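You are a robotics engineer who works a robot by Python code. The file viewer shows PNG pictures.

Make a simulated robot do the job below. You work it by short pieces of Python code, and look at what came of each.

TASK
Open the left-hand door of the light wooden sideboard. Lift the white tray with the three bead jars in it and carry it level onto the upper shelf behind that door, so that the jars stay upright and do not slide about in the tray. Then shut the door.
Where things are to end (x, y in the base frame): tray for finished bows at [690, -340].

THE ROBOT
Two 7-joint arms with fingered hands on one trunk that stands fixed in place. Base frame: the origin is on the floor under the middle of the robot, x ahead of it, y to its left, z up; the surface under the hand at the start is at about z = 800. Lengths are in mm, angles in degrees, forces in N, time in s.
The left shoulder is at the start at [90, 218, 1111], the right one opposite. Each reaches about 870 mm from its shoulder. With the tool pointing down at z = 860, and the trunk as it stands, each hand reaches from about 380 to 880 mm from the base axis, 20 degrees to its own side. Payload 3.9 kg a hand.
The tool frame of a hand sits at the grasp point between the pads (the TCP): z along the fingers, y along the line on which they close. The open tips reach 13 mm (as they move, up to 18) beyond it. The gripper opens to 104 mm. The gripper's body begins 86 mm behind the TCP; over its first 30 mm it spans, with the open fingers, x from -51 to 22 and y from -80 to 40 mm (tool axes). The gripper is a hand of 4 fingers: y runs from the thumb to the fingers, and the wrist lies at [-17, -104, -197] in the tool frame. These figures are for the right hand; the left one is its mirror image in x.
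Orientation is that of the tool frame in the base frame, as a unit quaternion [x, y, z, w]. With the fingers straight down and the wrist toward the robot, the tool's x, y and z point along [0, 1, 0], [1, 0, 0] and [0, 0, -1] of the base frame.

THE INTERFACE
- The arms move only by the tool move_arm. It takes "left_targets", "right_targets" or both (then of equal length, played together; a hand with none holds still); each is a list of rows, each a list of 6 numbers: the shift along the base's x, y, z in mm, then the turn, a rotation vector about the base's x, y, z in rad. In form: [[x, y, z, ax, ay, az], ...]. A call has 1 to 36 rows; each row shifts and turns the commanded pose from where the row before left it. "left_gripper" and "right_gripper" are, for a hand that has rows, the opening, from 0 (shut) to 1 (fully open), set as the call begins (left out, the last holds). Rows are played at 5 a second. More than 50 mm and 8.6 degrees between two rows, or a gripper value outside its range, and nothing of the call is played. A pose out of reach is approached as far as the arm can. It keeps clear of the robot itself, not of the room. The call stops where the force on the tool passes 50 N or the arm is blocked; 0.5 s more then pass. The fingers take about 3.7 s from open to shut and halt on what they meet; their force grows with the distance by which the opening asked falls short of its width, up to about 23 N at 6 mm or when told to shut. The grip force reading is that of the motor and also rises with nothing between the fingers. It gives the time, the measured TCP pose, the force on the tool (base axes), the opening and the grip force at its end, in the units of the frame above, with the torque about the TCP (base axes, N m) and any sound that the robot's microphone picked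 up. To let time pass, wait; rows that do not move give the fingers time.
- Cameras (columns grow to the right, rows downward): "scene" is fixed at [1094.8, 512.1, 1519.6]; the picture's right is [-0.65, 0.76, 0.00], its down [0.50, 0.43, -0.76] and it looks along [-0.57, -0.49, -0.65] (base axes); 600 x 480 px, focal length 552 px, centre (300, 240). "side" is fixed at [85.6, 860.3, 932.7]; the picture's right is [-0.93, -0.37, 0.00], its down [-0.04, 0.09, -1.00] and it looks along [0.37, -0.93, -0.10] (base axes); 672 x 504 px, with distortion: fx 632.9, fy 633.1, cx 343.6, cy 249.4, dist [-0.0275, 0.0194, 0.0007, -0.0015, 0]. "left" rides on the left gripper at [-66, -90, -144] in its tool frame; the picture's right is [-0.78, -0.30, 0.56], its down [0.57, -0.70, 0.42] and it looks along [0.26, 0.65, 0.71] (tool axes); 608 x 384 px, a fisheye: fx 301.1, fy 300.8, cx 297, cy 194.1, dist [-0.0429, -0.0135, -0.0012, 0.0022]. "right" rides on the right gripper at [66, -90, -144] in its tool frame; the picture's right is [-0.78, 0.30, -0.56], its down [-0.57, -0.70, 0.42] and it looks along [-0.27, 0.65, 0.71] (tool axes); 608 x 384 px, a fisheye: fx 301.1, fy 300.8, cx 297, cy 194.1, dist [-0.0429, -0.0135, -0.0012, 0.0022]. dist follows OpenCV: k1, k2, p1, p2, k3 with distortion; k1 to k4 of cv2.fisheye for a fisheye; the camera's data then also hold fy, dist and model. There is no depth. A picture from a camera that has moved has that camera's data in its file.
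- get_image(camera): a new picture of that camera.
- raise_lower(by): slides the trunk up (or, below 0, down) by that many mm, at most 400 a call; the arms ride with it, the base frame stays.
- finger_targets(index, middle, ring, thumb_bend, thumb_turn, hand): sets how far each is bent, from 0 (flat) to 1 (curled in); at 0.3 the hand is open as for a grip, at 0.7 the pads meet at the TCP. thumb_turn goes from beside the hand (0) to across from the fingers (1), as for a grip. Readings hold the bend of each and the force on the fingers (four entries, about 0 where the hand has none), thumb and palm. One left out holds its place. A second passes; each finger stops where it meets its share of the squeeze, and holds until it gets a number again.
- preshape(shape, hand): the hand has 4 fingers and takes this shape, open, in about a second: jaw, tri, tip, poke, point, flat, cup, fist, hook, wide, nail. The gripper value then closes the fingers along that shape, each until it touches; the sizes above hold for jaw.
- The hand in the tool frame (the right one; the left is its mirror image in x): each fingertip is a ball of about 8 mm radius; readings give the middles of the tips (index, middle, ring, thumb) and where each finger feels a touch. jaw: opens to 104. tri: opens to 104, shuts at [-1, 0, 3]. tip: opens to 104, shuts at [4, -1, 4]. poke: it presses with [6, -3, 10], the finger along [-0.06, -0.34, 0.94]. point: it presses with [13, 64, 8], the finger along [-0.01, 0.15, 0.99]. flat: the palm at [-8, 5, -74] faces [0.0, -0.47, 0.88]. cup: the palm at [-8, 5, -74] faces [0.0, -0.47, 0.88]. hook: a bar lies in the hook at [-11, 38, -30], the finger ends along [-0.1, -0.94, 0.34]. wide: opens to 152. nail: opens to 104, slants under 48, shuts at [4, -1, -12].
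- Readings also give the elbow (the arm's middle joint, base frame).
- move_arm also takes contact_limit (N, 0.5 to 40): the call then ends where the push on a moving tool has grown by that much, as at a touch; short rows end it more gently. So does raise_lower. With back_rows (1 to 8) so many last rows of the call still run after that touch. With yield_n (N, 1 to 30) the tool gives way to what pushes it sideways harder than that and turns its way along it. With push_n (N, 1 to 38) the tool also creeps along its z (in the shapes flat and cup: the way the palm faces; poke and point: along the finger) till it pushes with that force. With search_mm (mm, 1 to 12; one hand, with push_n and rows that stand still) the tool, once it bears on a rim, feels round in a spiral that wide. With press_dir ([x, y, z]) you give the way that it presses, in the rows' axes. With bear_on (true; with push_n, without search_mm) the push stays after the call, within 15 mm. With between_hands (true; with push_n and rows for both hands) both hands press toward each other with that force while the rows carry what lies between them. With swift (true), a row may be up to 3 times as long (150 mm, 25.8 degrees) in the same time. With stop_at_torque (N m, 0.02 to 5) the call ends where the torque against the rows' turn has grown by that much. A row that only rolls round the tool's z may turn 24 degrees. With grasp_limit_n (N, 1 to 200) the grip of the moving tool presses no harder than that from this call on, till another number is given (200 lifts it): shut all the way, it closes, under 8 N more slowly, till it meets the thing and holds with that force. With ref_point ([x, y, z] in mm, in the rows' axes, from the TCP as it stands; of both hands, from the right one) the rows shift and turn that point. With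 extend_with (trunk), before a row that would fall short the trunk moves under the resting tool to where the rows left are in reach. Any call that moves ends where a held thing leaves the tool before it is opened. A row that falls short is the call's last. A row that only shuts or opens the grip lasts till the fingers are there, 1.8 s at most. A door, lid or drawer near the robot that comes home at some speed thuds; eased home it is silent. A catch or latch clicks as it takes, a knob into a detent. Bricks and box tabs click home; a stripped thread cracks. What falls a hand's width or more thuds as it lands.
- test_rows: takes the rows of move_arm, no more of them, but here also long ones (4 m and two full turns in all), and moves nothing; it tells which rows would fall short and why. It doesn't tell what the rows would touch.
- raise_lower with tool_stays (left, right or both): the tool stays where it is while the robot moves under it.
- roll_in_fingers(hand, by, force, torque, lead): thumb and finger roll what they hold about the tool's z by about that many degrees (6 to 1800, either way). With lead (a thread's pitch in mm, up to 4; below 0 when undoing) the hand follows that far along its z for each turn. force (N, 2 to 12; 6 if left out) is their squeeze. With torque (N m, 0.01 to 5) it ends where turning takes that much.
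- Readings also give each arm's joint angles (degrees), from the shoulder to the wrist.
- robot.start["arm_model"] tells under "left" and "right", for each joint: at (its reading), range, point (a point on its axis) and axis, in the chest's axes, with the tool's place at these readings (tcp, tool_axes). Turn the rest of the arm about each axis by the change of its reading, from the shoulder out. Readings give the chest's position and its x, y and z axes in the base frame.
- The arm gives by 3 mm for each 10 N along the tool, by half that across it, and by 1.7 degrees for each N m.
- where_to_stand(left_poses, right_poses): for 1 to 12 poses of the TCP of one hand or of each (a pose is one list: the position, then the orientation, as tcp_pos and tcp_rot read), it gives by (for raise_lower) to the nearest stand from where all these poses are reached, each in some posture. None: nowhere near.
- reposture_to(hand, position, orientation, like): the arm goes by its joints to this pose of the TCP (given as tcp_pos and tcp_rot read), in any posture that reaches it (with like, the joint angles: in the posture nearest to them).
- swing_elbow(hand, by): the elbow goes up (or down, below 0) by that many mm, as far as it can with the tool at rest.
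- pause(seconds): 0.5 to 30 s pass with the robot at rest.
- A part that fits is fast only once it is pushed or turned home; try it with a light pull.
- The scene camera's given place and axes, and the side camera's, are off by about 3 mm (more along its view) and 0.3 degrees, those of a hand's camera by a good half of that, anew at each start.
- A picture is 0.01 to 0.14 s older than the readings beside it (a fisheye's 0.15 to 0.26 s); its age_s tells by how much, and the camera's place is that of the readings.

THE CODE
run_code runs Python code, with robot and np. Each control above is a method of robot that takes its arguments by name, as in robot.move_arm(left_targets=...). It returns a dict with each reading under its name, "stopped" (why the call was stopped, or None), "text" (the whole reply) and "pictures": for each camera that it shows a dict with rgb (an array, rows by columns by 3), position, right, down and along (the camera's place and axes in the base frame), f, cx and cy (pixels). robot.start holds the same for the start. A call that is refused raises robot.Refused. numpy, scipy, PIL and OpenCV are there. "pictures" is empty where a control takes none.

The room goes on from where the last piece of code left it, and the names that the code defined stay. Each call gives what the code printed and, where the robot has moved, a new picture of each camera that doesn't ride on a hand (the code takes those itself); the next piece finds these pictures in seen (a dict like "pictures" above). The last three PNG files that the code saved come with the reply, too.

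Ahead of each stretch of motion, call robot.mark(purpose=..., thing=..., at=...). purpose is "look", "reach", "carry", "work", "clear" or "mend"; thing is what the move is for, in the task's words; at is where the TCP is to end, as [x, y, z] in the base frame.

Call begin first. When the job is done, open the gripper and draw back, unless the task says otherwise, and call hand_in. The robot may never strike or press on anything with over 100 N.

Request:
begin()

```text
The code runs in /workdir/runs/start0.
time: 0.0
left_tcp_pos: [596.8, 109.0, 1095.4]
left_tcp_rot: [0.707, 0.708, 0.0, 0.0]
left_contact_force: [-0.1, -0.2, 0.5]
left_ft_torque: [0.02, -0.02, 0.03]
left_grip_width: 103.7
left_gripper_force: 0.1
left_shape: jaw
left_bend: [0.3, 0.3, 0.3, 0.3, 0.98]
left_finger forces: [0.1, 0.0, 0.0, 0.0, 0.1, 0.1]
left_fingertips: [[-11.2, 57.9, 3.2], [10.5, 59.3, 4.0], [34.7, 60.0, 0.0], [0.2, -59.3, 0.8]]
left_joint angles: [83.6, 59.4, -45.6, 90.9, -110.3, 92.1, -135.0]
left_elbow: [321.8, 387.8, 1161.4]
right_tcp_pos: [455.5, -399.8, 1015.5]
right_tcp_rot: [0.706, 0.708, 0.0, 0.0]
right_contact_force: [-0.3, 0.2, 0.4]
right_ft_torque: [-0.02, -0.02, 0.0]
right_grip_width: 103.7
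right_gripper_force: 0.1
right_shape: jaw
right_bend: [0.3, 0.3, 0.3, 0.3, 0.98]
right_finger forces: [0.0, 0.1, 0.0, 0.0, 0.1, 0.1]
right_fingertips: [[11.5, 59.5, 3.0], [-10.9, 59.9, 4.2], [-35.0, 59.2, 0.2], [-0.2, -60.4, 0.7]]
right_joint angles: [-15.4, 77.5, 38.2, 132.2, 77.5, -83.1, 30.4]
right_elbow: [56.1, -509.9, 1045.8]
trunk travel left (down, up): [-547.0, 393.0]
chest position: [1.2, -0.6, 1093.9]
chest axes: [[1.0, 0.0004, -0.0002], [-0.0004, 1.0, 0.0001], [0.0002, -0.0001, 1.0]]
at 0 s; pictures: scene, side
```

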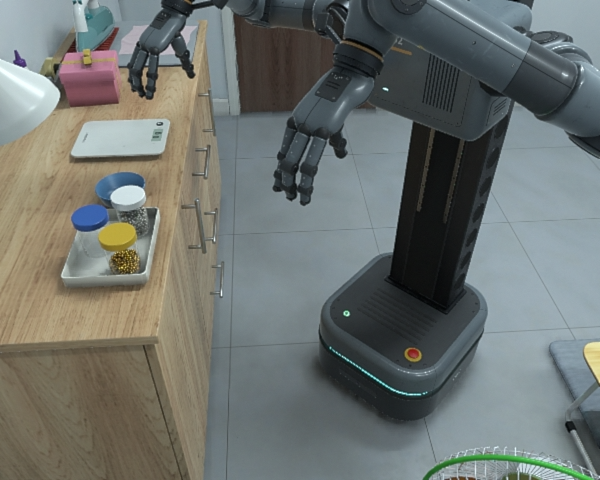

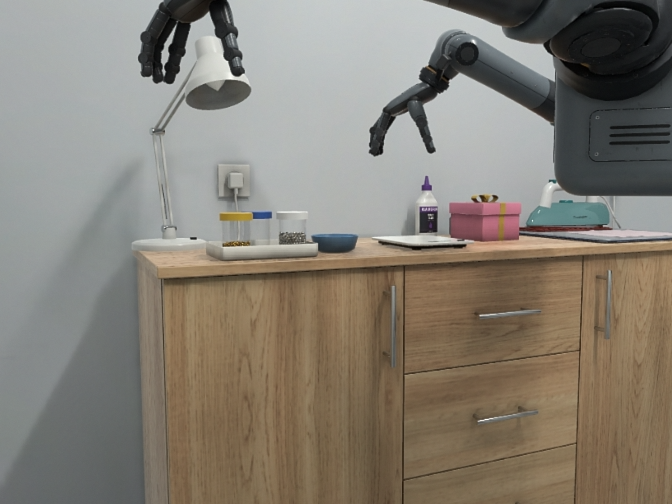

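```python
import numpy as np, cv2, json
from PIL import Image
print(robot.start.keys())
print(robot.start['arm_model'])
pics={}
for c in ['scene','side','left','right']:
    r=robot.get_image(camera=c)
    p=r['pictures'][c]
    pics[c]=p
    print(c,{k:v for k,v in p.items() if k!='rgb'})
    Image.fromarray(p['rgb']).save(f'{c}0.png')
def up(p,box,s,name):
    im=Image.fromarray(p['rgb']).crop(box); im=im.resize((im.width*s,im.height*s),Image.BICUBIC); im.save(name)
up(pics['scene'],(0,0,300,400),3,'a.png')
up(pics['left'],(0,0,608,384),2,'b.png')
up(pics['right'],(0,0,608,384),2,'c.png')
```

```text
dict_keys(['stopped', 'text', 'time', 'left_tcp_pos', 'left_tcp_rot', 'left_contact_force', 'left_ft_torque', 'left_grip_width', 'left_gripper_force', 'left_shape', 'left_bend', 'left_finger forces', 'left_fingertips', 'left_joint angles', 'left_elbow', 'right_tcp_pos', 'right_tcp_rot', 'right_contact_force', 'right_ft_torque', 'right_grip_width', 'right_gripper_force', 'right_shape', 'right_bend', 'right_finger forces', 'right_fingertips', 'right_joint angles', 'right_elbow', 'trunk travel left (down, up)', 'chest position', 'chest axes', 'pictures', 'arm_model'])
{'left': {'at': [83.64, 59.36, -45.62, 90.95, -110.32, 92.14, -134.96], 'range': [[-66.0, 170.0], [-23.0, 147.0], [-147.0, 147.0], [2.0, 144.0], [-164.0, 164.0], [-115.0, 115.0], [-172.0, 172.0]], 'point': [[69.8, 153.6, 0.1], [90.2, 217.7, 17.5], [154.1, 275.5, 27.9], [319.8, 389.5, 65.8], [401.1, 331.9, 119.2], [491.9, 124.6, 198.4], [525.0, 124.6, 154.5]], 'axis': [[0.0, -0.9554, -0.2954], [0.1106, -0.2936, 0.9495], [-0.7366, -0.6656, -0.12], [0.3875, -0.27, -0.8814], [-0.542, 0.7067, -0.4548], [0.5647, 0.707, 0.4257], [-0.6017, -0.0003, 0.7987]], 'slides': [False, False, False, False, False, False, False],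 'tcp': [596.4, 107.8, 1.9], 'tool_axes': [[-0.0006, 1.0, -0.0001], [1.0, 0.0006, -0.0001], [-0.0001, -0.0001, -1.0]]}, 'right': {'at': [-15.41, 77.51, 38.18, 132.17, 77.45, -83.13, 30.38], 'range': [[-66.0, 170.0], [-23.0, 147.0], [-147.0, 147.0], [2.0, 144.0], [-164.0, 164.0], [-115.0, 115.0], [-172.0, 172.0]], 'point': [[69.8, -153.5, 0.1], [64.4, -222.7, 0.8], [53.0, -307.0, -16.5], [53.1, -509.5, -45.3], [150.7, -480.2, 3.8], [350.7, -416.7, 119.8], [383.8, -416.7, 75.8]], 'axis': [[0.0, -0.9553, 0.2956], [-0.9641, 0.0786, 0.2537], [-0.1316, -0.9711, -0.1992], [-0.4146, -0.1287, 0.9008], [0.7556, 0.5029, 0.4196], [0.4048, -0.8623, 0.3043], [0.6016, 0.0005, -0.7988]], 'slides': [False, False, False, False, False, False, False], 'tcp': [455.1, -399.8, -76.8], 'tool_axes': [[-0.001, 1.0, -0.0001], [1.0, 0.001, -0.0002], [-0.0002, -0.0001, -1.0]]}}
scene {'position': array([1094.8,  512.1, 1519.6]), 'right': array([-0.6526,  0.7577,  0.    ]), 'down': array([ 0.4962,  0.4274, -0.7557]), 'along': array([-0.5726, -0.4932, -0.6549]), 'f': 552.0, 'cx': 300.0, 'cy': 240.0, 'age_s': 0.077}
side {'position': array([ 85.6, 860.3, 932.7]), 'right': array([-0.9294, -0.3692,  0.    ]), 'down': array([-0.0351,  0.0883, -0.9955]), 'along': array([ 0.3675, -0.9251, -0.095 ]), 'f': 632.9, 'cx': 343.6, 'cy': 249.4, 'fy': 633.1, 'dist': array([-0.0275,  0.0194,  0.0007, -0.0015,  0.    ]), 'model': 'radial', 'age_s': 0.05}
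left {'position': array([ 507. ,   42.9, 1238.6]), 'right': array([-0.2956, -0.775 , -0.5586]), 'down': array([-0.701 ,  0.5732, -0.4243]), 'along': array([ 0.649 ,  0.2662, -0.7127]), 'f': 301.1, 'cx': 297.0, 'cy': 194.1, 'fy': 300.8, 'dist': array([-0.0429, -0.0135, -0.0012,  0.0022]), 'model': 'fisheye', 'age_s': 0.236}
right {'position': array([ 365.4, -333.5, 1160.6]), 'right': array([ 0.2977, -0.7762,  0.5557]), 'down': array([-0.7002, -0.5732, -0.4255]), 'along': array([ 0.6489, -0.2625, -0.7142]), 'f': 301.1, 'cx': 297.0, 'cy': 194.1, 'fy': 300.8, 'dist': array([-0.0429, -0.0135, -0.0012,  0.0022]), 'model': 'fisheye', 'age_s': 0.237}
at 0 s; pictures: a.png, b.png, c.png
```

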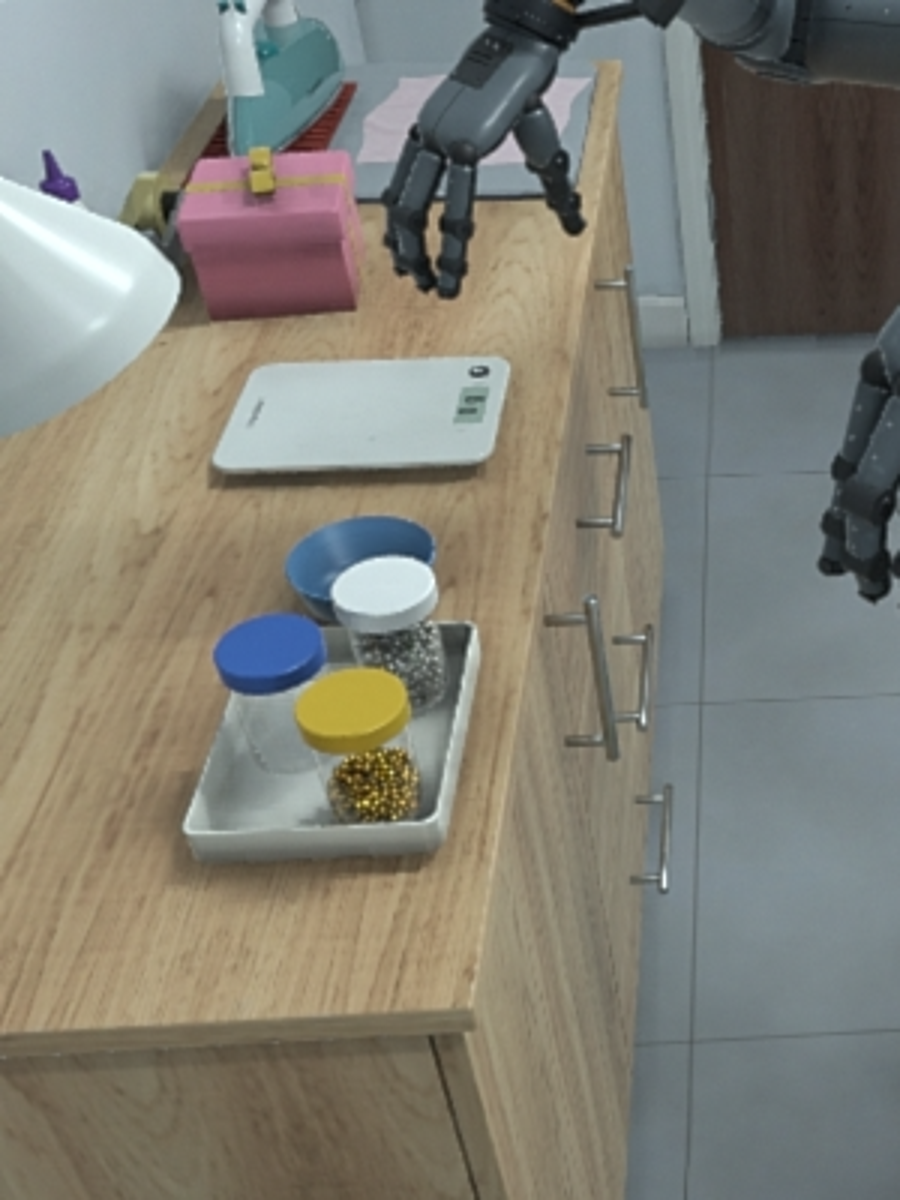

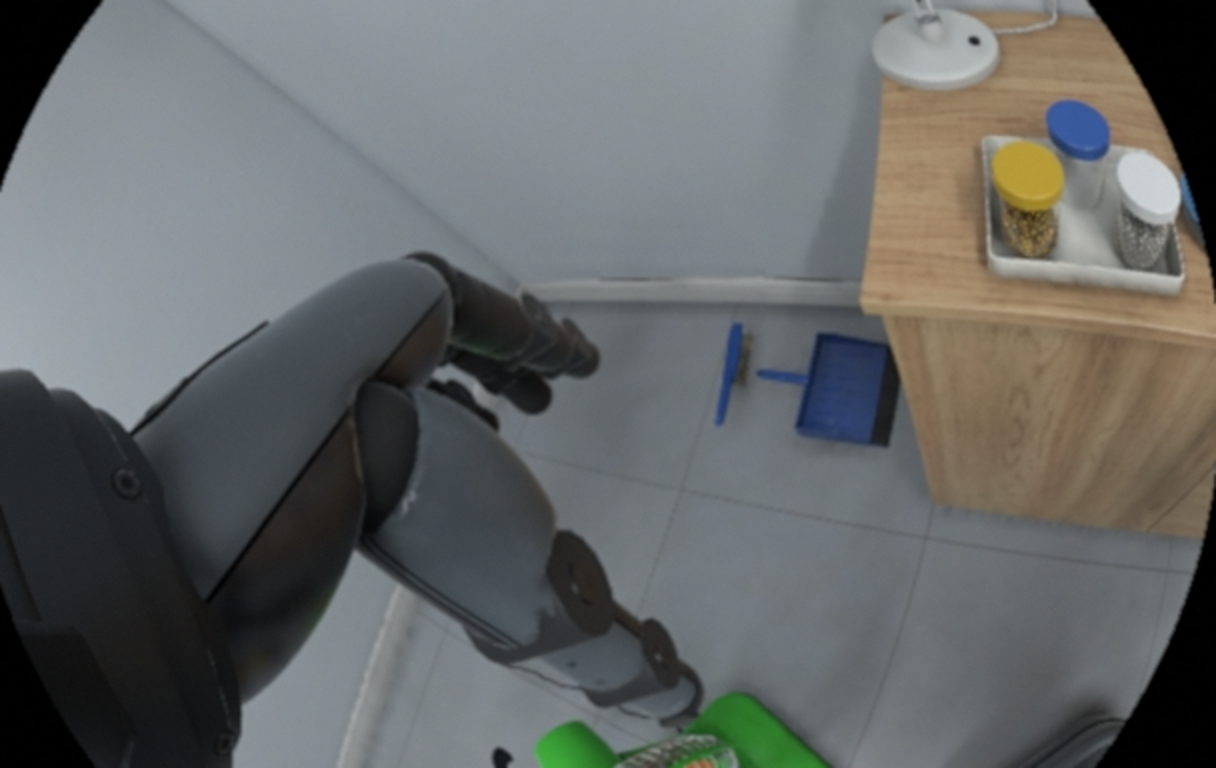

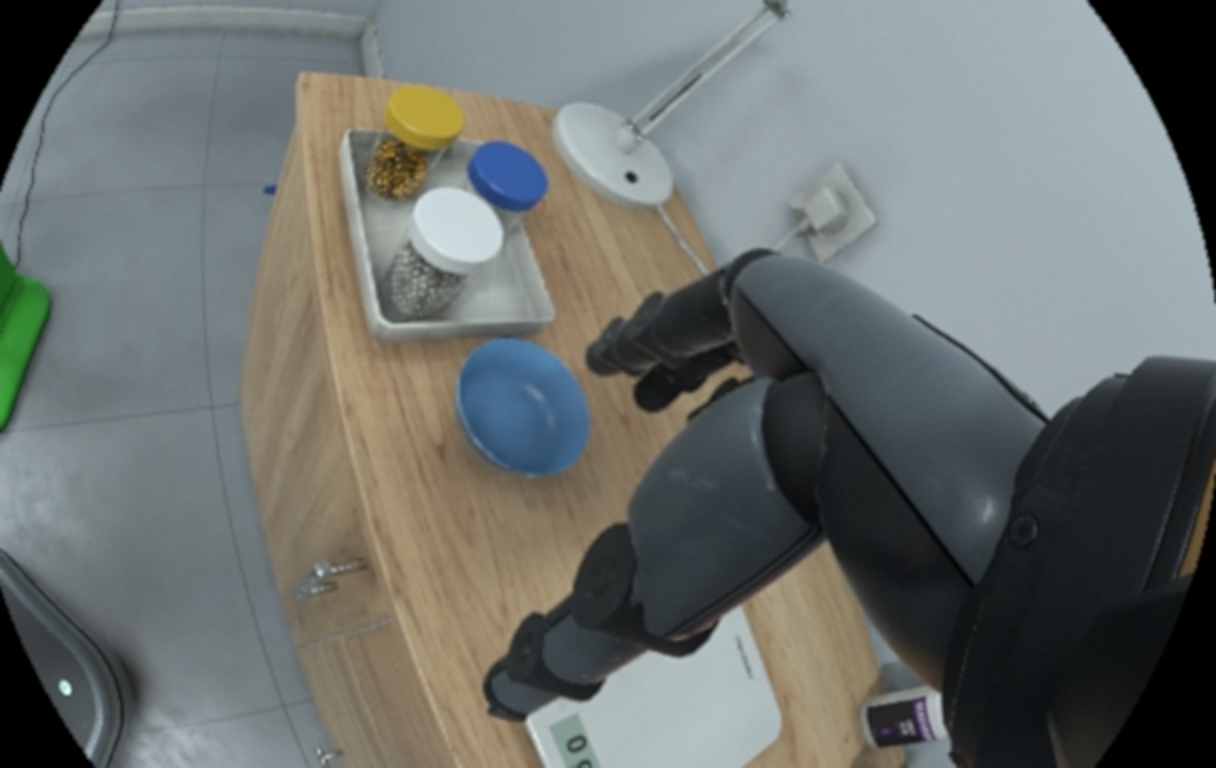

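```python
from scipy.spatial.transform import Rotation as R
from scipy.optimize import least_squares
np.set_printoptions(precision=3,suppress=True,linewidth=160)
def KD(p):
    K=np.array([[p['f'],0,p['cx']],[0,p.get('fy',p['f']),p['cy']],[0,0,1.]])
    return K,np.array(p.get('dist',np.zeros(5)),float)
def Rc(p):
    M=np.array([p['right'],p['down'],p['along']]).T
    u,s,vt=np.linalg.svd(M); return u@vt
def ray(p,uv):
    K,D=KD(p); a=np.array([[uv]],float)
    if p.get('model')=='fisheye': n=cv2.fisheye.undistortPoints(a,K,D)[0,0]
    else: n=cv2.undistortPoints(a,K,D)[0,0]
    d=Rc(p)@np.array([n[0],n[1],1]); return np.array(p['position'],float),d/np.linalg.norm(d)
def proj(p,P):
    K,D=KD(p); P=np.atleast_2d(np.array(P,float)); c=(P-p['position'])@Rc(p)
    if p.get('model')=='fisheye':
        r=np.hypot(c[:,0],c[:,1]); th=np.arctan2(r,c[:,2]); thd=th*(1+D[0]*th**2+D[1]*th**4+D[2]*th**6+D[3]*th**8)
        return np.c_[K[0,0]*thd*c[:,0]/np.maximum(r,1e-9)+K[0,2],K[1,1]*thd*c[:,1]/np.maximum(r,1e-9)+K[1,2]]
    return cv2.projectPoints(c,np.zeros(3),np.zeros(3),K,D)[0][:,0]
def onz(p,uv,z):
    o,d=ray(p,uv); return o+d*(z-o[2])/d[2]
def onplane(p,uv,P0,n):
    o,d=ray(p,uv); return o+d*((np.array(P0)-o)@n)/(d@n)
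def tri(*obs):
    A=np.zeros((3,3));b=np.zeros(3)
    for p,uv in obs:
        o,d=ray(p,uv); M=np.eye(3)-np.outer(d,d); A+=M;b+=M@o
    P=np.linalg.solve(A,b)
    return P,[round(float(np.linalg.norm(proj(p,P)[0]-uv)),1) for p,uv in obs]
def zoom(p,box,s,name,pts=None,grid=True):
    im=Image.fromarray(p['rgb']).crop(box); im=im.resize((im.width*s,im.height*s),Image.BICUBIC)
    a=np.array(im).copy()
    if grid:
        st=20 if s<6 else 10
        for u in range((box[0]//st+1)*st,box[2],st):
            x=int((u-box[0]+.5)*s); cv2.line(a,(x,0),(x,8),(255,255,0),1); cv2.putText(a,str(u),(x-12,20),0,0.35,(255,0,0),1)
        for v in range((box[1]//st+1)*st,box[3],st):
            y=int((v-box[1]+.5)*s); cv2.line(a,(0,y),(8,y),(255,255,0),1); cv2.putText(a,str(v),(10,y+4),0,0.35,(255,0,0),1)
    if pts is not None:
        for uv in proj(p,pts):
            cv2.circle(a,(int((uv[0]-box[0]+.5)*s),int((uv[1]-box[1]+.5)*s)),2,(255,0,0),-1)
    Image.fromarray(a).save(name)
def px(box,s,x,y): return (box[0]+x/s-.5,box[1]+y/s-.5)
zoom(pics['side'],(120,190,420,390),4,'a.png')
zoom(pics['scene'],(40,160,240,360),6,'b.png')
zoom(pics['side'],(372,190,672,504),3,'c.png')
```

```text
at 0 s; pictures: a.png, b.png, c.png
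```

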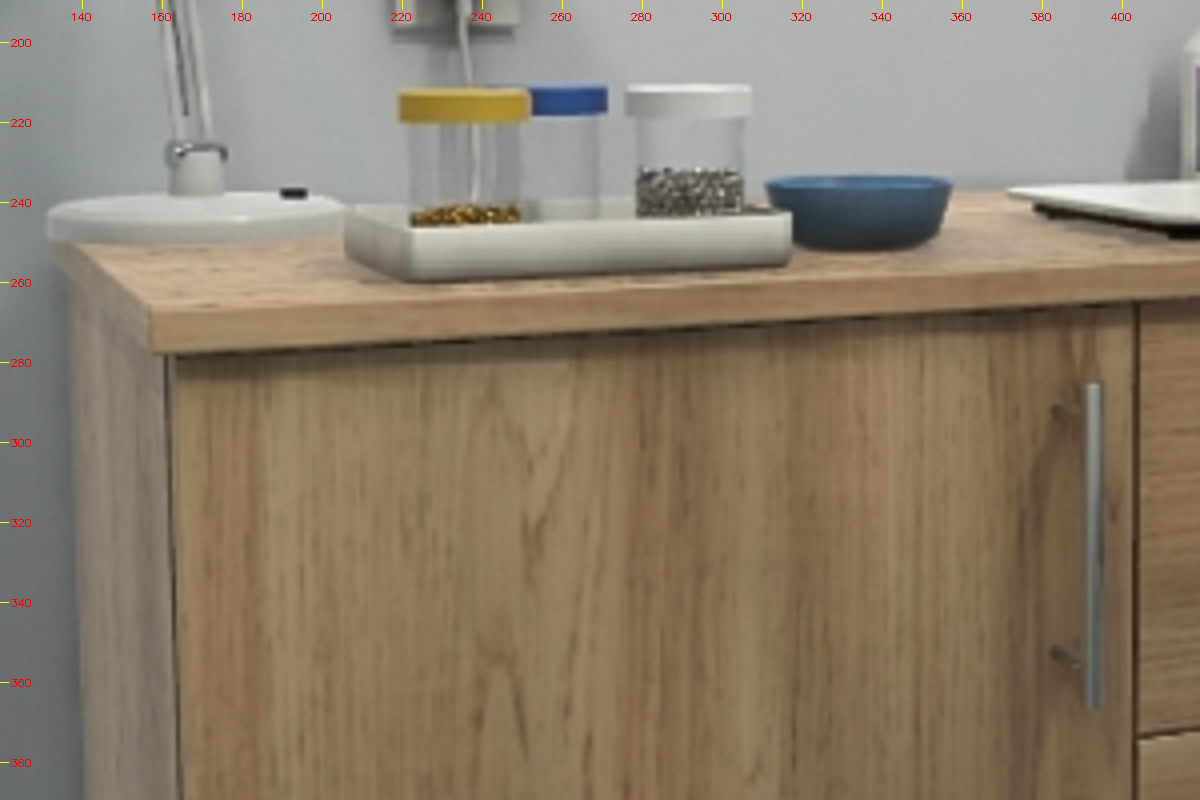

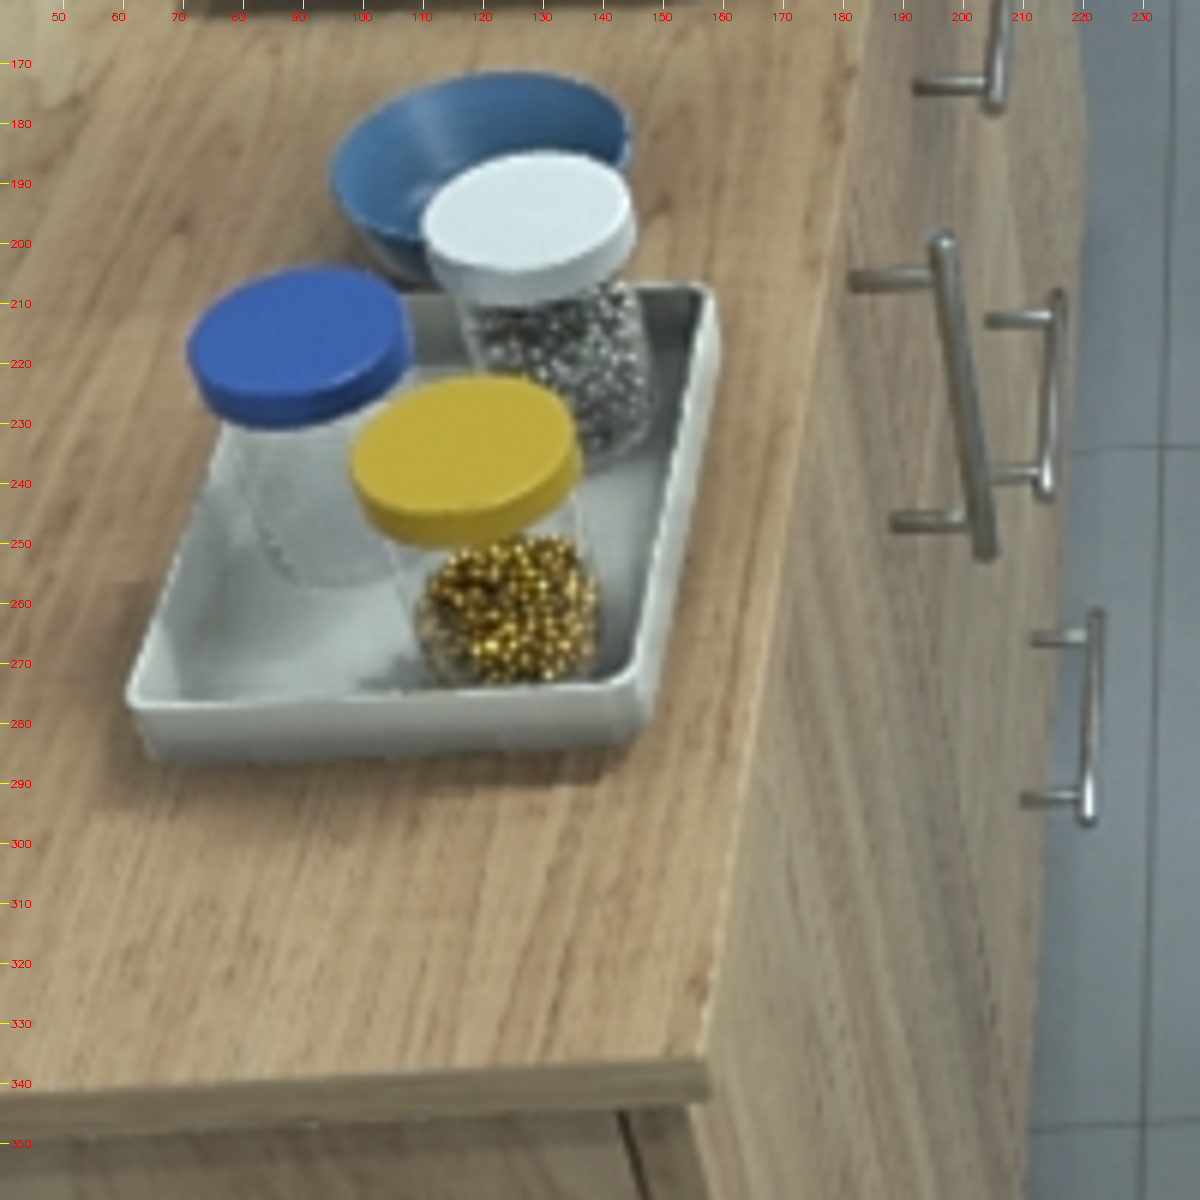

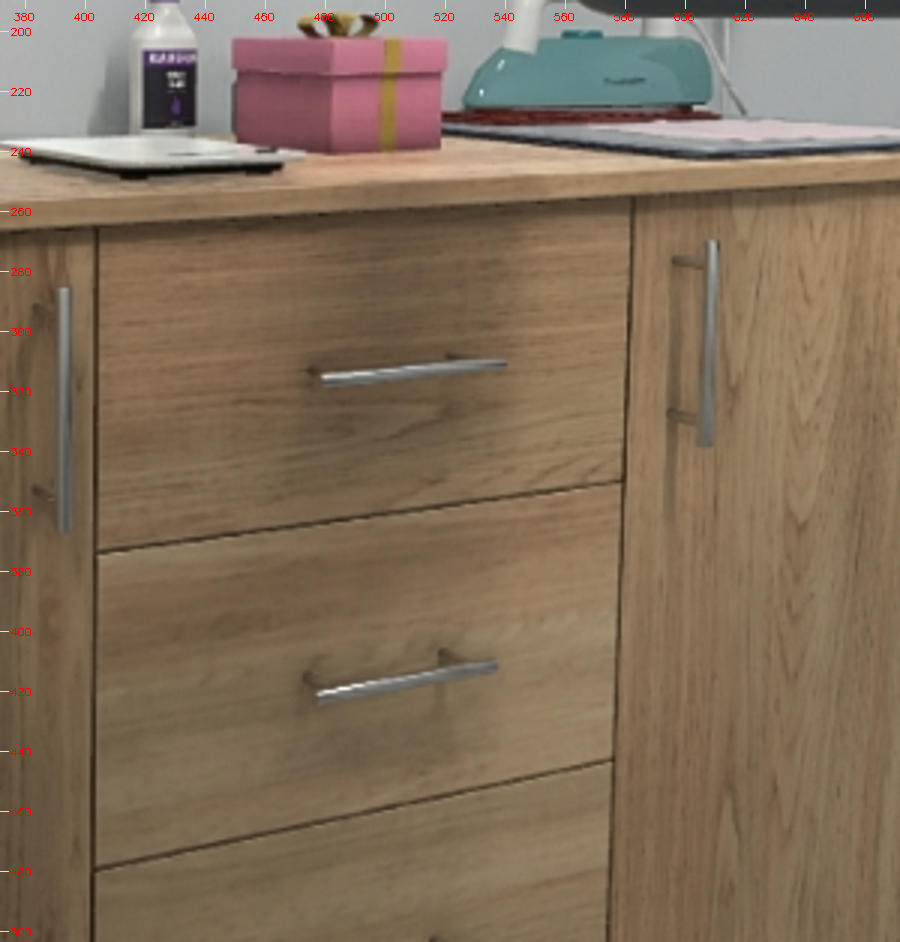

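```python
S=pics['scene'];D_=pics['side'];Lc=pics['left'];Rt=pics['right']
sd=lambda x,y:(D_,px((120,190),4,x,y)); sc=lambda x,y:(S,px((40,160),6,x,y)); sd2=lambda x,y:(D_,px((372,190),3,x,y))
lf=lambda x,y:(Lc,px((0,0),2,x,y)); rt=lambda x,y:(Rt,px((0,0),2,x,y)); sc3=lambda x,y:(S,px((0,0),3,x,y))
P={}
for n,o in dict(
 topcorner=[sd(151,310),sc(708,1060),lf(862,298),rt(299,73)],
 htop=[sd(1094,384),sc(943,238)],
 hbot=[sd(1094,709),sc(985,553)],
 post1=[sd(1058,410),sc(852,281)],
 post2=[sd(1058,653),sc(893,522)],
 ylid=[sd(464,91),sc(463,443),lf(1028,165),rt(425,110)],
 wlid=[sd(688,86),sc(527,210),lf(1150,182),rt(458,222)],
 blid=[sc(297,332),lf(1078,123),rt(509,170)],
 trayFL=[sd(412,228),sc(638,680),lf(990,259),rt(346,130)],
 trayFR=[sd(792,212),sc(708,287),lf(1183,277),rt(375,327)],
 trayBL=[sd(346,208),sc(127,703),lf(982,138)],
 d1a=[sd2(323,380),sc(995,103)],
 d2a=[sd2(319,696),sc(1044,490)],
 d2b=[sd2(497,665),sc(1059,294)],
 rh_top=[sd2(713,241),sc3(629,269)],
 rh_bot=[sd2(706,445),sc3(645,404)],
 bowl=[sd(858,181),sc(481,157),rt(523,405)],
).items():
    P[n],e=tri(*o); print(n,P[n],e)
```

```text
topcorner [803.576 -52.592 796.936] [1.0, 0.4, 2.6, 1.5]
htop [ 460.622 -356.101  738.733] [0.4, 0.3]
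hbot [ 460.514 -360.42   569.148] [0.3, 0.3]
post1 [ 488.062 -382.449  719.938] [0.5, 0.4]
post2 [ 487.578 -384.353  590.523] [0.6, 0.5]
ylid [ 742.389 -218.816  889.314] [1.1, 0.5, 2.2, 1.7]
wlid [ 659.752 -300.35   889.162] [0.7, 0.6, 0.5, 0.8]
blid [ 743.217 -301.585  889.405] [0.6, 0.9, 1.6]
trayFL [ 738.286 -160.117  826.23 ] [1.1, 0.5, 1.3, 0.2]
trayFR [ 601.539 -297.487  825.952] [0.2, 0.9, 1.7, 3.3]
trayBL [ 844.485 -265.037  825.613] [1.3, 1.7, 1.3]
d1a [ 310.85  -506.181  658.288] [0.2, 0.2]
d2a [ 309.326 -510.728  420.233] [0.2, 0.1]
d2b [ 192.35  -626.347  419.594] [0.2, 0.1]
rh_top [  47.066 -768.28   739.375] [0.6, 0.5]
rh_bot [  45.015 -770.993  574.271] [0.2, 0.1]
bowl [ 612.498 -410.634  833.541] [0.2, 0.8, 1.1]
at 0 s; pictures: none, as the robot has not moved
```

```python
s2=np.sqrt(.5)
Dv=np.array([s2,-s2,0]);Uv=np.array([s2,s2,0]);Zv=np.array([0,0,1.])
B=np.array([Dv,Uv,Zv]).T   # (d,u,z)->base
def W(d,u,z): return B@np.array([d,u,z],float)
def F(p): return B.T@np.array(p,float)
for n in P: print(n,F(P[n]))
print('door edges on d=616')
for xy in [(176,360),(1136,305),(1136,735),(181,790)]:
    print(F(onplane(*sd(*xy),W(616,0,0),Dv)))
print('gap door/side', F(tri(sd(167,358),sc(620,1113))[0]))
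print('door corner', F(tri(sd(176,358),sc(690,1107))[0]))
print('top lower corner', F(tri(sd(152,353),sc(708,1102))[0]))
print('fan base', [onz(*lf(*xy),30) for xy in [(740,693),(825,765),(700,715)]], onz(*rt(48,290),30), onz(*rt(5,428),30))
for z in (400,500,600,700): print('fan cage',z,onz(S,(425,478),z),onz(S,(500,450),z),onz(S,(598,470),z), onz(*lf(570,730),z), onz(*lf(700,735),z))
print('base', [onz(S,xy,z) for xy,z in [((321,320),250),((325,350),200),((420,395),230),((420,420),60)]])
print('door bottom',F(onplane(*lf(935,500),W(616,0,0),Dv)),F(onplane(*rt(240,400),W(616,0,0),Dv)))
zoom(D_,(120,0,280,110),7,'a.png'); zoom(D_,(350,20,510,170),7,'b.png'); zoom(S,(250,20,410,220),6,'c.png')
```

```text
topcorner [605.403 531.026 796.936]
htop [577.51   73.908 738.733]
hbot [580.488  70.777 569.148]
post1 [615.544  74.68  719.938]
post2 [616.549  72.991 590.523]
ylid [679.675 370.222 889.314]
wlid [678.894 254.135 889.162]
blid [738.787 312.281 889.405]
trayFL [635.267 408.827 826.23 ]
trayFR [635.708 214.997 825.952]
trayBL [784.55  409.731 825.613]
d1a [ 577.728 -138.119  658.288]
d2a [ 579.865 -142.413  420.233]
d2b [ 578.906 -306.882  419.594]
rh_top [ 576.537 -509.975  739.375]
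rh_bot [ 577.005 -513.344  574.271]
bowl [723.463 142.739 833.541]
door edges on d=616
[616.    519.756 770.72 ]
[616.     29.513 771.998]
[616.     26.943 540.033]
[616.    522.921 572.487]
gap door/side [635.279 522.38  768.274]
door corner [615.363 521.789 770.119]
top lower corner [608.275 530.147 776.253]
fan base [array([685.34 , 460.261,  30.   ]), array([454.857, 358.026,  30.   ]), array([678.668, 561.934,  30.   ])] [688.352 479.723  30.   ] [402.166 330.768  30.   ]
fan cage 400 [516.654 355.321 400.   ] [357.891 445.493 400.   ] [265.691 620.55  400.   ] [688.285 631.762 400.   ] [596.295 415.039 400.   ]
fan cage 500 [568.292 369.324 500.   ] [423.71  451.442 500.   ] [339.745 610.864 500.   ] [666.667 561.542 500.   ] [585.647 370.663 500.   ]
fan cage 600 [619.931 383.328 600.   ] [489.529 457.391 600.   ] [413.799 601.177 600.   ] [645.05  491.323 600.   ] [574.999 326.287 600.   ]
fan cage 700 [671.57  397.331 700.   ] [555.348 463.34  700.   ] [487.853 591.491 700.   ] [623.432 421.103 700.   ] [564.351 281.91  700.   ]
base [array([ 221.997, -156.265,  250.   ]), array([ 270.313, -100.117,  200.   ]), array([239.425, 202.067, 230.   ]), array([199.822, 205.868,  60.   ])]
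door bottom [616.    514.107 116.799] [616.    503.167  69.442]
at 0 s; pictures: a.png, b.png, c.png
```

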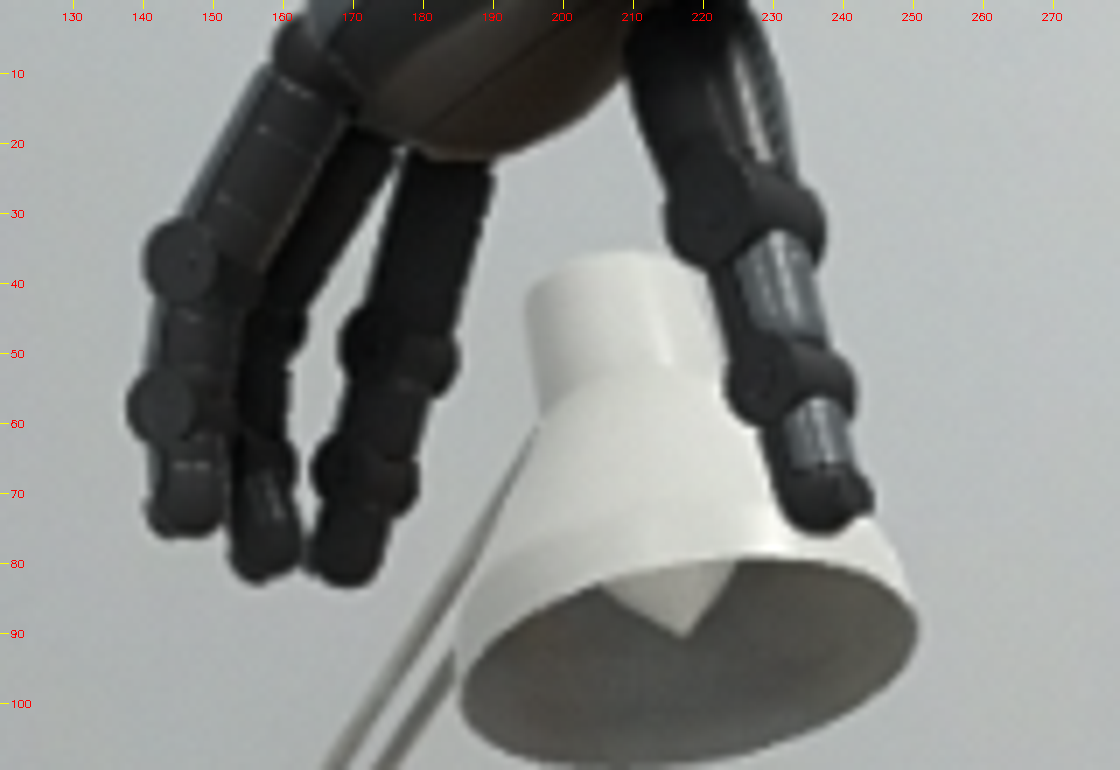

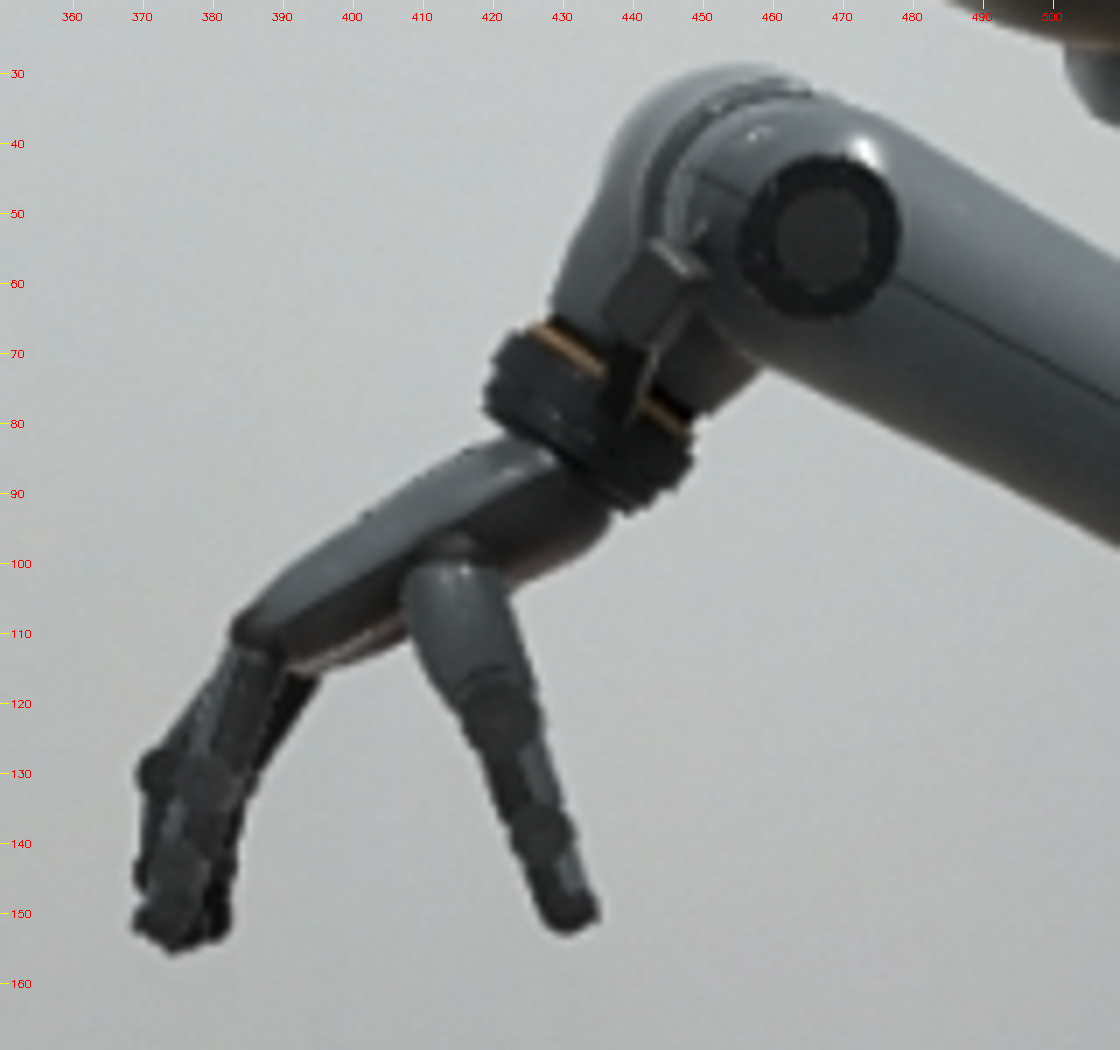

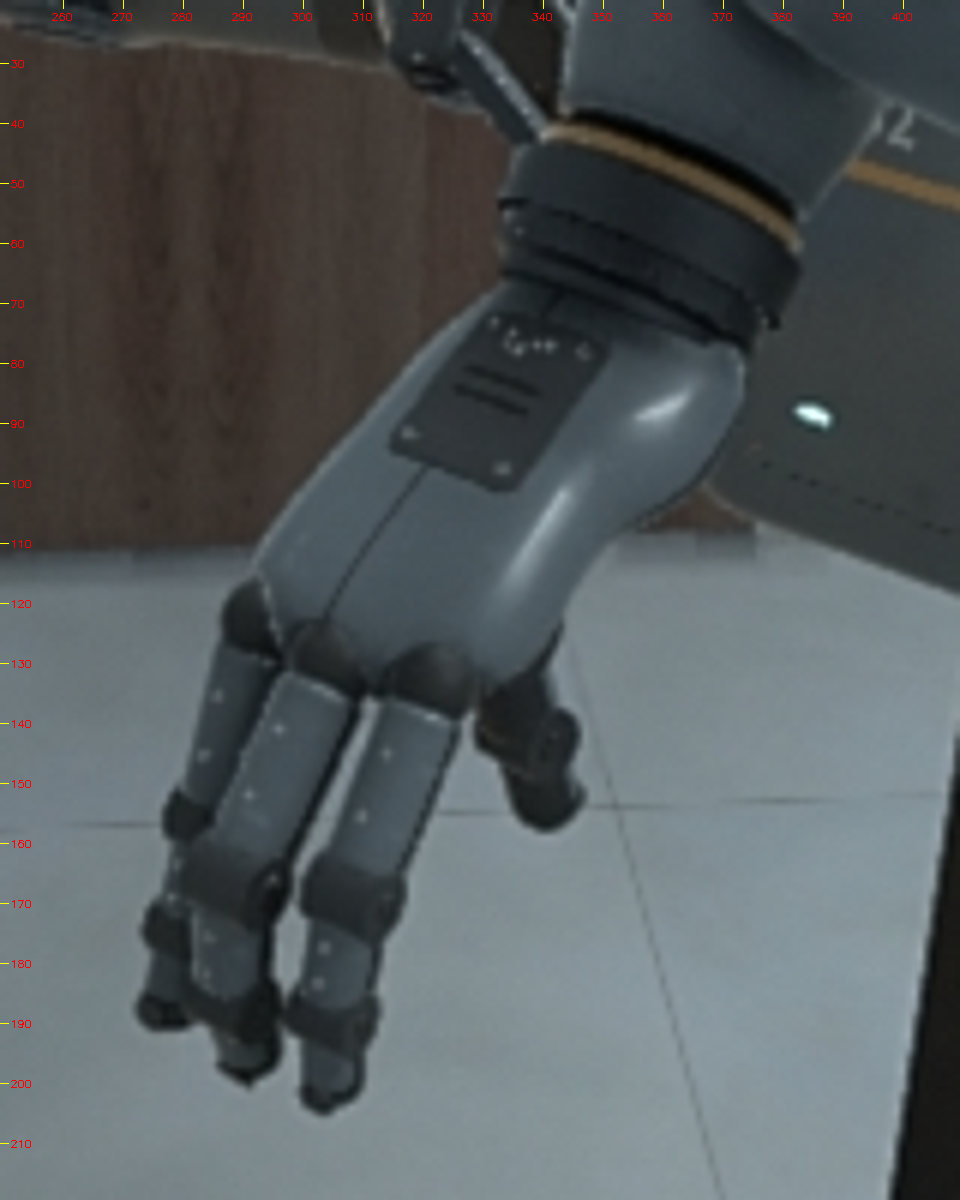

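```python
AM=robot.start['arm_model']
def fk(hand,q,chest):
    m=AM[hand]; Rm=np.eye(3); t=np.zeros(3); pts=[]
    for i in range(7):
        a=np.array(m['axis'][i]); a=a/np.linalg.norm(a); p=np.array(m['point'][i]); pts.append(Rm@p+t+chest)
        Ri=R.from_rotvec(a*np.radians(q[i]-m['at'][i])).as_matrix()
        t=t+Rm@(p-Ri@p); Rm=Rm@Ri
    return Rm@np.array(m['tcp'])+t+chest, Rm@np.array(m['tool_axes']).T, np.array(pts)
last=robot.start
def pose(h,r=None):
    r=r or last; return np.array(r[h+'_tcp_pos'],float),R.from_quat(r[h+'_tcp_rot'])
def rows_from(poses):
    return [list(map(float,np.r_[b[0]-a[0],(b[1]*a[1].inv()).as_rotvec()])) for a,b in zip(poses[:-1],poses[1:])]
def Rdoor(psi,pitch=0):
    ps=np.radians(psi); z=np.array([np.cos(ps),np.sin(ps),0]); x=-Zv; y=np.cross(z,x)
    return R.from_rotvec(y*np.radians(pitch))*R.from_matrix(np.array([x,y,z]).T)
def Rtray(beta,yaw=0):
    b=np.radians(beta); z=Dv*np.sin(b)-Zv*np.cos(b); y=Dv*np.cos(b)+Zv*np.sin(b); x=np.cross(y,z)
    return R.from_rotvec(Zv*np.radians(yaw))*R.from_matrix(np.array([x,y,z]).T)
HINGE=W(625,520,0); H0=W(579,72.5,0)
def handle(th,z=0,hinge=None):
    hg=HINGE if hinge is None else hinge
    return hg+R.from_rotvec(-Zv*np.radians(th)).apply(H0-hg)+Zv*z
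for dz in (150,220):
    ps=[pose('left'),(W(480,120,760+dz),Rdoor(-55,25)),(W(520,80,665+dz),Rdoor(-58,0))]
    for th in range(0,91,10):
        ps.append((handle(th,665+dz),Rdoor(-58-th*0.6,0)))
    print(dz,robot.test_rows(left_targets=rows_from(ps))['text'])
for h in ('right','left'):
  for dz in (150,250):
    ps=[pose(h),(W(620,325,900+dz),Rtray(30)),(W(636,325,812+dz),Rtray(30)),(W(636,325,835+dz),Rtray(30)),(W(540,300,835+dz),Rtray(30)),(W(440,270,830+dz),Rtray(30)),(W(430,260,730+dz),Rtray(30)),(W(430,260,630+dz),Rtray(30)),(W(440,260,530+dz),Rtray(30)),(W(550,260,500+dz),Rtray(30)),(W(654,260,480+dz),Rtray(30))]
    print(h,dz,robot.test_rows(**{h+'_targets':rows_from(ps)})['text'])
# finger geometry
pL,RL=pose('left'); pR,RR=pose('right')
def tool_pt(pic,uv,p,Rr,x): return Rr.inv().apply(onplane(pic,uv,p+Rr.apply([x,0,0]),Rr.apply([1,0,0]))-p)
for n,xy,x in [('MCP',(260,630),12),('PIP',(213,780),20),('DIP',(188,868),20),('tip',(178,925),12),('tb',(440,560),5),('tM',(505,720),5),('tI',(545,835),3),('tt',(567,907),0)]:
    print('R',n,tool_pt(D_,px((350,20),7,*xy),pR,RR,x))
for n,xy,x in [('MCP',(310,45),40),('PIP',(180,260),46),('DIP',(160,405),45),('tip',(188,503),35),('tM',(745,215),0),('tI',(790,380),0),('tt',(818,495),0)]:
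    print('L',n,tool_pt(D_,px((120,0),7,*xy),pL,RL,x))
```

```text
150 left hand would fall short: row 2, 3, 4, 5, 6, 7, 8, 9, 10, 11, 12 (row 2: the arm would meet the robot's body; short by 60.0 mm and 13.0 degrees; another posture of the arm reaches the last pose; with extend_with the robot looks for a place from which the rows are in reach)
left fingertips at the last pose, as now bent (base frame): [[579.0, 248.0, 827.0], [580.0, 247.0, 804.0], [581.0, 251.0, 780.0], [469.0, 295.0, 815.0]]
220 left hand would fall short: row 2, 3, 4, 5, 6, 7, 8, 9, 10, 11, 12 (row 2: the arm would meet the robot's body; short by 38.0 mm and 9.0 degrees; another posture of the arm reaches the last pose; with extend_with the robot looks for a place from which the rows are in reach)
left fingertips at the last pose, as now bent (base frame): [[579.0, 248.0, 897.0], [580.0, 247.0, 874.0], [581.0, 251.0, 850.0], [469.0, 295.0, 885.0]]
right 150 every row is in reach
right fingertips at the last pose, as now bent (base frame): [[692.0, -307.0, 658.0], [676.0, -325.0, 658.0], [657.0, -340.0, 661.0], [610.0, -242.0, 601.0]]
right 250 every row is in reach
right fingertips at the last pose, as now bent (base frame): [[692.0, -307.0, 758.0], [676.0, -325.0, 758.0], [657.0, -340.0, 761.0], [610.0, -242.0, 701.0]]
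left 150 left hand would fall short: row 10 (row 10: the arm is stretched; short by 33.0 mm and 0.0 degrees; the last pose is in reach with the trunk moved by -200.0 mm; with extend_with the robot looks for a place from which the rows are in reach)
left fingertips at the last pose, as now bent (base frame): [[675.0, -326.0, 657.0], [692.0, -310.0, 657.0], [708.0, -292.0, 660.0], [610.0, -243.0, 599.0]]
left 250 every row is in reach
left fingertips at the last pose, as now bent (base frame): [[675.0, -326.0, 757.0], [692.0, -310.0, 757.0], [708.0, -292.0, 760.0], [610.0, -243.0, 699.0]]
R MCP [ 12.     31.452 -78.597]
R PIP [ 20.     43.012 -35.116]
R DIP [20.    50.579 -9.934]
R tip [12.    56.303  6.022]
R tb [  5.    -20.529 -97.026]
R tM [  5.    -40.196 -50.794]
R tI [  3.    -51.809 -17.932]
R tt [  0.    -57.769   2.521]
L MCP [ 40.     26.988 -78.746]
L PIP [ 46.     53.569 -40.067]
L DIP [ 45.     59.948 -13.644]
L tip [35.    61.935  3.01 ]
L tM [ -0.    -42.838 -49.936]
L tI [ -0.    -52.274 -18.145]
L tt [ -0.    -58.094   3.912]
at 0 s; pictures: scene, side
```

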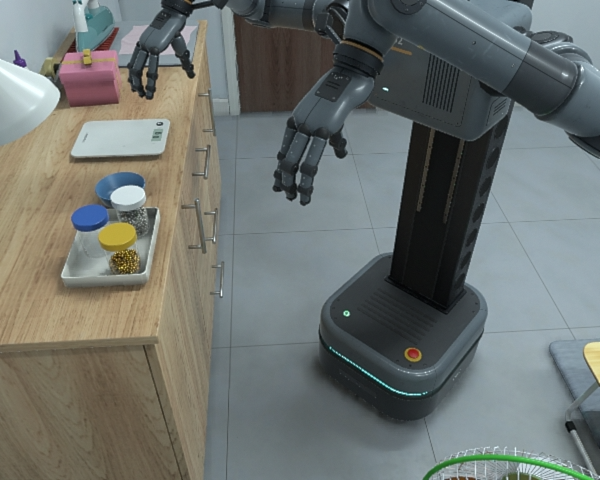

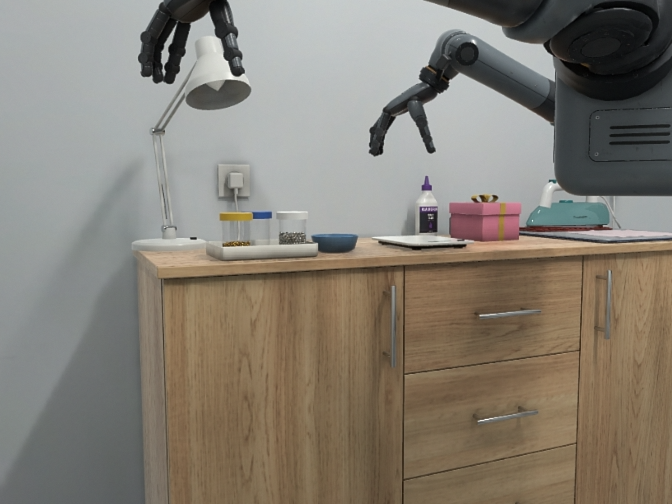

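```python
CH0=np.array(robot.start['chest position'])
def ik(h,p,Rr,q0,chest,wq=0.02,elbow=None):
    lo,hi=np.array(AM[h]['range']).T
    def f(q):
        t,M,pts=fk(h,q,chest)
        e=np.r_[t-p,300*(R.from_matrix(M)*Rr.inv()).as_rotvec(),wq*(q-q0)]
        if elbow is not None: e=np.r_[e,0.02*(pts[3]-elbow)]
        return e
    s=least_squares(f,np.clip(q0,lo+1.1,hi-1.1),bounds=(lo+1,hi-1))
    return s.x,np.linalg.norm(s.fun[:6]),fk(h,s.x,chest)[2]
def interp(a,b,n):
    rv=(b[1]*a[1].inv()).as_rotvec()
    return [(a[0]+(b[0]-a[0])*k/n,R.from_rotvec(rv*k/n)*a[1]) for k in range(1,n+1)]
def simpath(h,ps,q,chest,n=6):
    q=np.array(q,float)
    for a,b in zip(ps[:-1],ps[1:]):
        for p,Rr in interp(a,b,n): q,e,pts=ik(h,p,Rr,q,chest)
        print(np.round(b[0]),'q',np.round(q),'err %.1f'%e,'elb',np.round(pts[3]),'wr',np.round(pts[5]))
    return q
dz=200
ps=[pose('left'),(W(480,120,760+dz),Rdoor(-55,25)),(W(520,80,665+dz),Rdoor(-58,0))]
for th in range(0,91,15): ps.append((handle(th,665+dz),Rdoor(-58-th*0.6,0)))
simpath('left',ps,last['left_joint angles'],CH0)
print(Rdoor(-55,25).as_matrix())
ps=[pose('right'),(W(620,325,900+dz),Rtray(30)),(W(636,325,812+dz),Rtray(30)),(W(636,325,835+dz),Rtray(30)),(W(540,300,835+dz),Rtray(30)),(W(440,270,830+dz),Rtray(30)),(W(430,260,730+dz),Rtray(30)),(W(430,260,630+dz),Rtray(30)),(W(440,260,530+dz),Rtray(30)),(W(550,260,500+dz),Rtray(30)),(W(654,260,480+dz),Rtray(30))]
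simpath('right',ps,last['right_joint angles'],CH0);
```

```text
[ 424. -255.  960.] q [  90.    8.  -76.  108. -163.   99.  -10.] err 0.0 elb [ 373.  145. 1099.] wr [ 232. -163. 1028.]
[ 424. -311.  865.] q [ 109.  -20. -109.   80. -163.   92.   43.] err 0.0 elb [ 294.    6. 1119.] wr [ 232. -200.  848.]
[ 461. -358.  865.] q [ 108.  -22. -108.   68. -163.   82.   38.] err 14.4 elb [ 290.    3. 1111.] wr [ 270. -236.  862.]
[ 399. -258.  865.] q [ 119.  -17. -115.   98. -163.   94.   57.] err 0.0 elb [ 292.    9. 1163.] wr [ 226. -118.  848.]
[ 365. -146.  865.] q [ 132.  -21. -126.  119. -163.  104.   81.] err 0.0 elb [ 257.  -15. 1190.] wr [217.  20. 848.]
[362. -28. 865.] q [ 135.  -22. -133.  136. -163.  113.   94.] err 55.0 elb [ 250.  -18. 1196.] wr [205. 124. 883.]
[389.  86. 865.] q [ 135.  -22. -143.  143. -163.  114.  104.] err 139.0 elb [ 254.  -15. 1196.] wr [216. 181. 913.]
[445. 189. 865.] q [ 134.  -22. -146.  143. -163.  114.  107.] err 239.5 elb [ 257.  -13. 1194.] wr [223. 190. 916.]
[526. 275. 865.] q [ 139.  -22. -146.  143. -163.  109.  110.] err 351.9 elb [ 244.  -18. 1208.] wr [237. 186. 929.]
[[-0.242  0.819  0.52 ]
 [ 0.346  0.574 -0.742]
 [-0.906 -0.    -0.423]]
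[ 668. -209. 1100.] q [-65. 146.  75. 110.  49. -88. 109.] err 53.8 elb [ 240. -395. 1242.] wr [ 479. -138. 1221.]
[ 680. -220. 1012.] q [-65. 146.  63. 113.  45. -80. 118.] err 65.9 elb [ 241. -398. 1237.] wr [ 483. -159. 1148.]
[ 680. -220. 1035.] q [-65. 146.  66. 112.  46. -82. 116.] err 61.4 elb [ 241. -397. 1238.] wr [ 485. -155. 1167.]
[ 594. -170. 1035.] q [-65. 146.  72. 125.  50. -95. 121.] err 50.3 elb [ 240. -395. 1241.] wr [ 418. -101. 1167.]
[ 502. -120. 1030.] q [ -65.  146.   80.  139.   57. -107.  130.] err 57.4 elb [ 240. -394. 1244.] wr [ 334.  -64. 1167.]
[ 488. -120.  930.] q [-65. 146.  65. 143.  49. -99. 139.] err 81.8 elb [ 241. -397. 1238.] wr [ 327.  -88. 1095.]
[ 488. -120.  830.] q [-65. 146.  49. 143.  38. -88. 146.] err 123.4 elb [ 241. -402. 1231.] wr [ 326. -124. 1035.]
[ 495. -127.  730.] q [-65. 146.  36. 142.  27. -78. 153.] err 173.2 elb [ 239. -407. 1227.] wr [ 319. -162.  989.]
[ 573. -205.  700.] q [-65. 146.  30. 130.  22. -67. 152.] err 171.1 elb [ 238. -409. 1225.] wr [ 371. -216.  965.]
[ 646. -279.  680.] q [-65. 146.  25. 119.  20. -57. 151.] err 183.1 elb [ 237. -411. 1223.] wr [ 415. -271.  958.]
at 0 s; pictures: none, as the robot has not moved
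```

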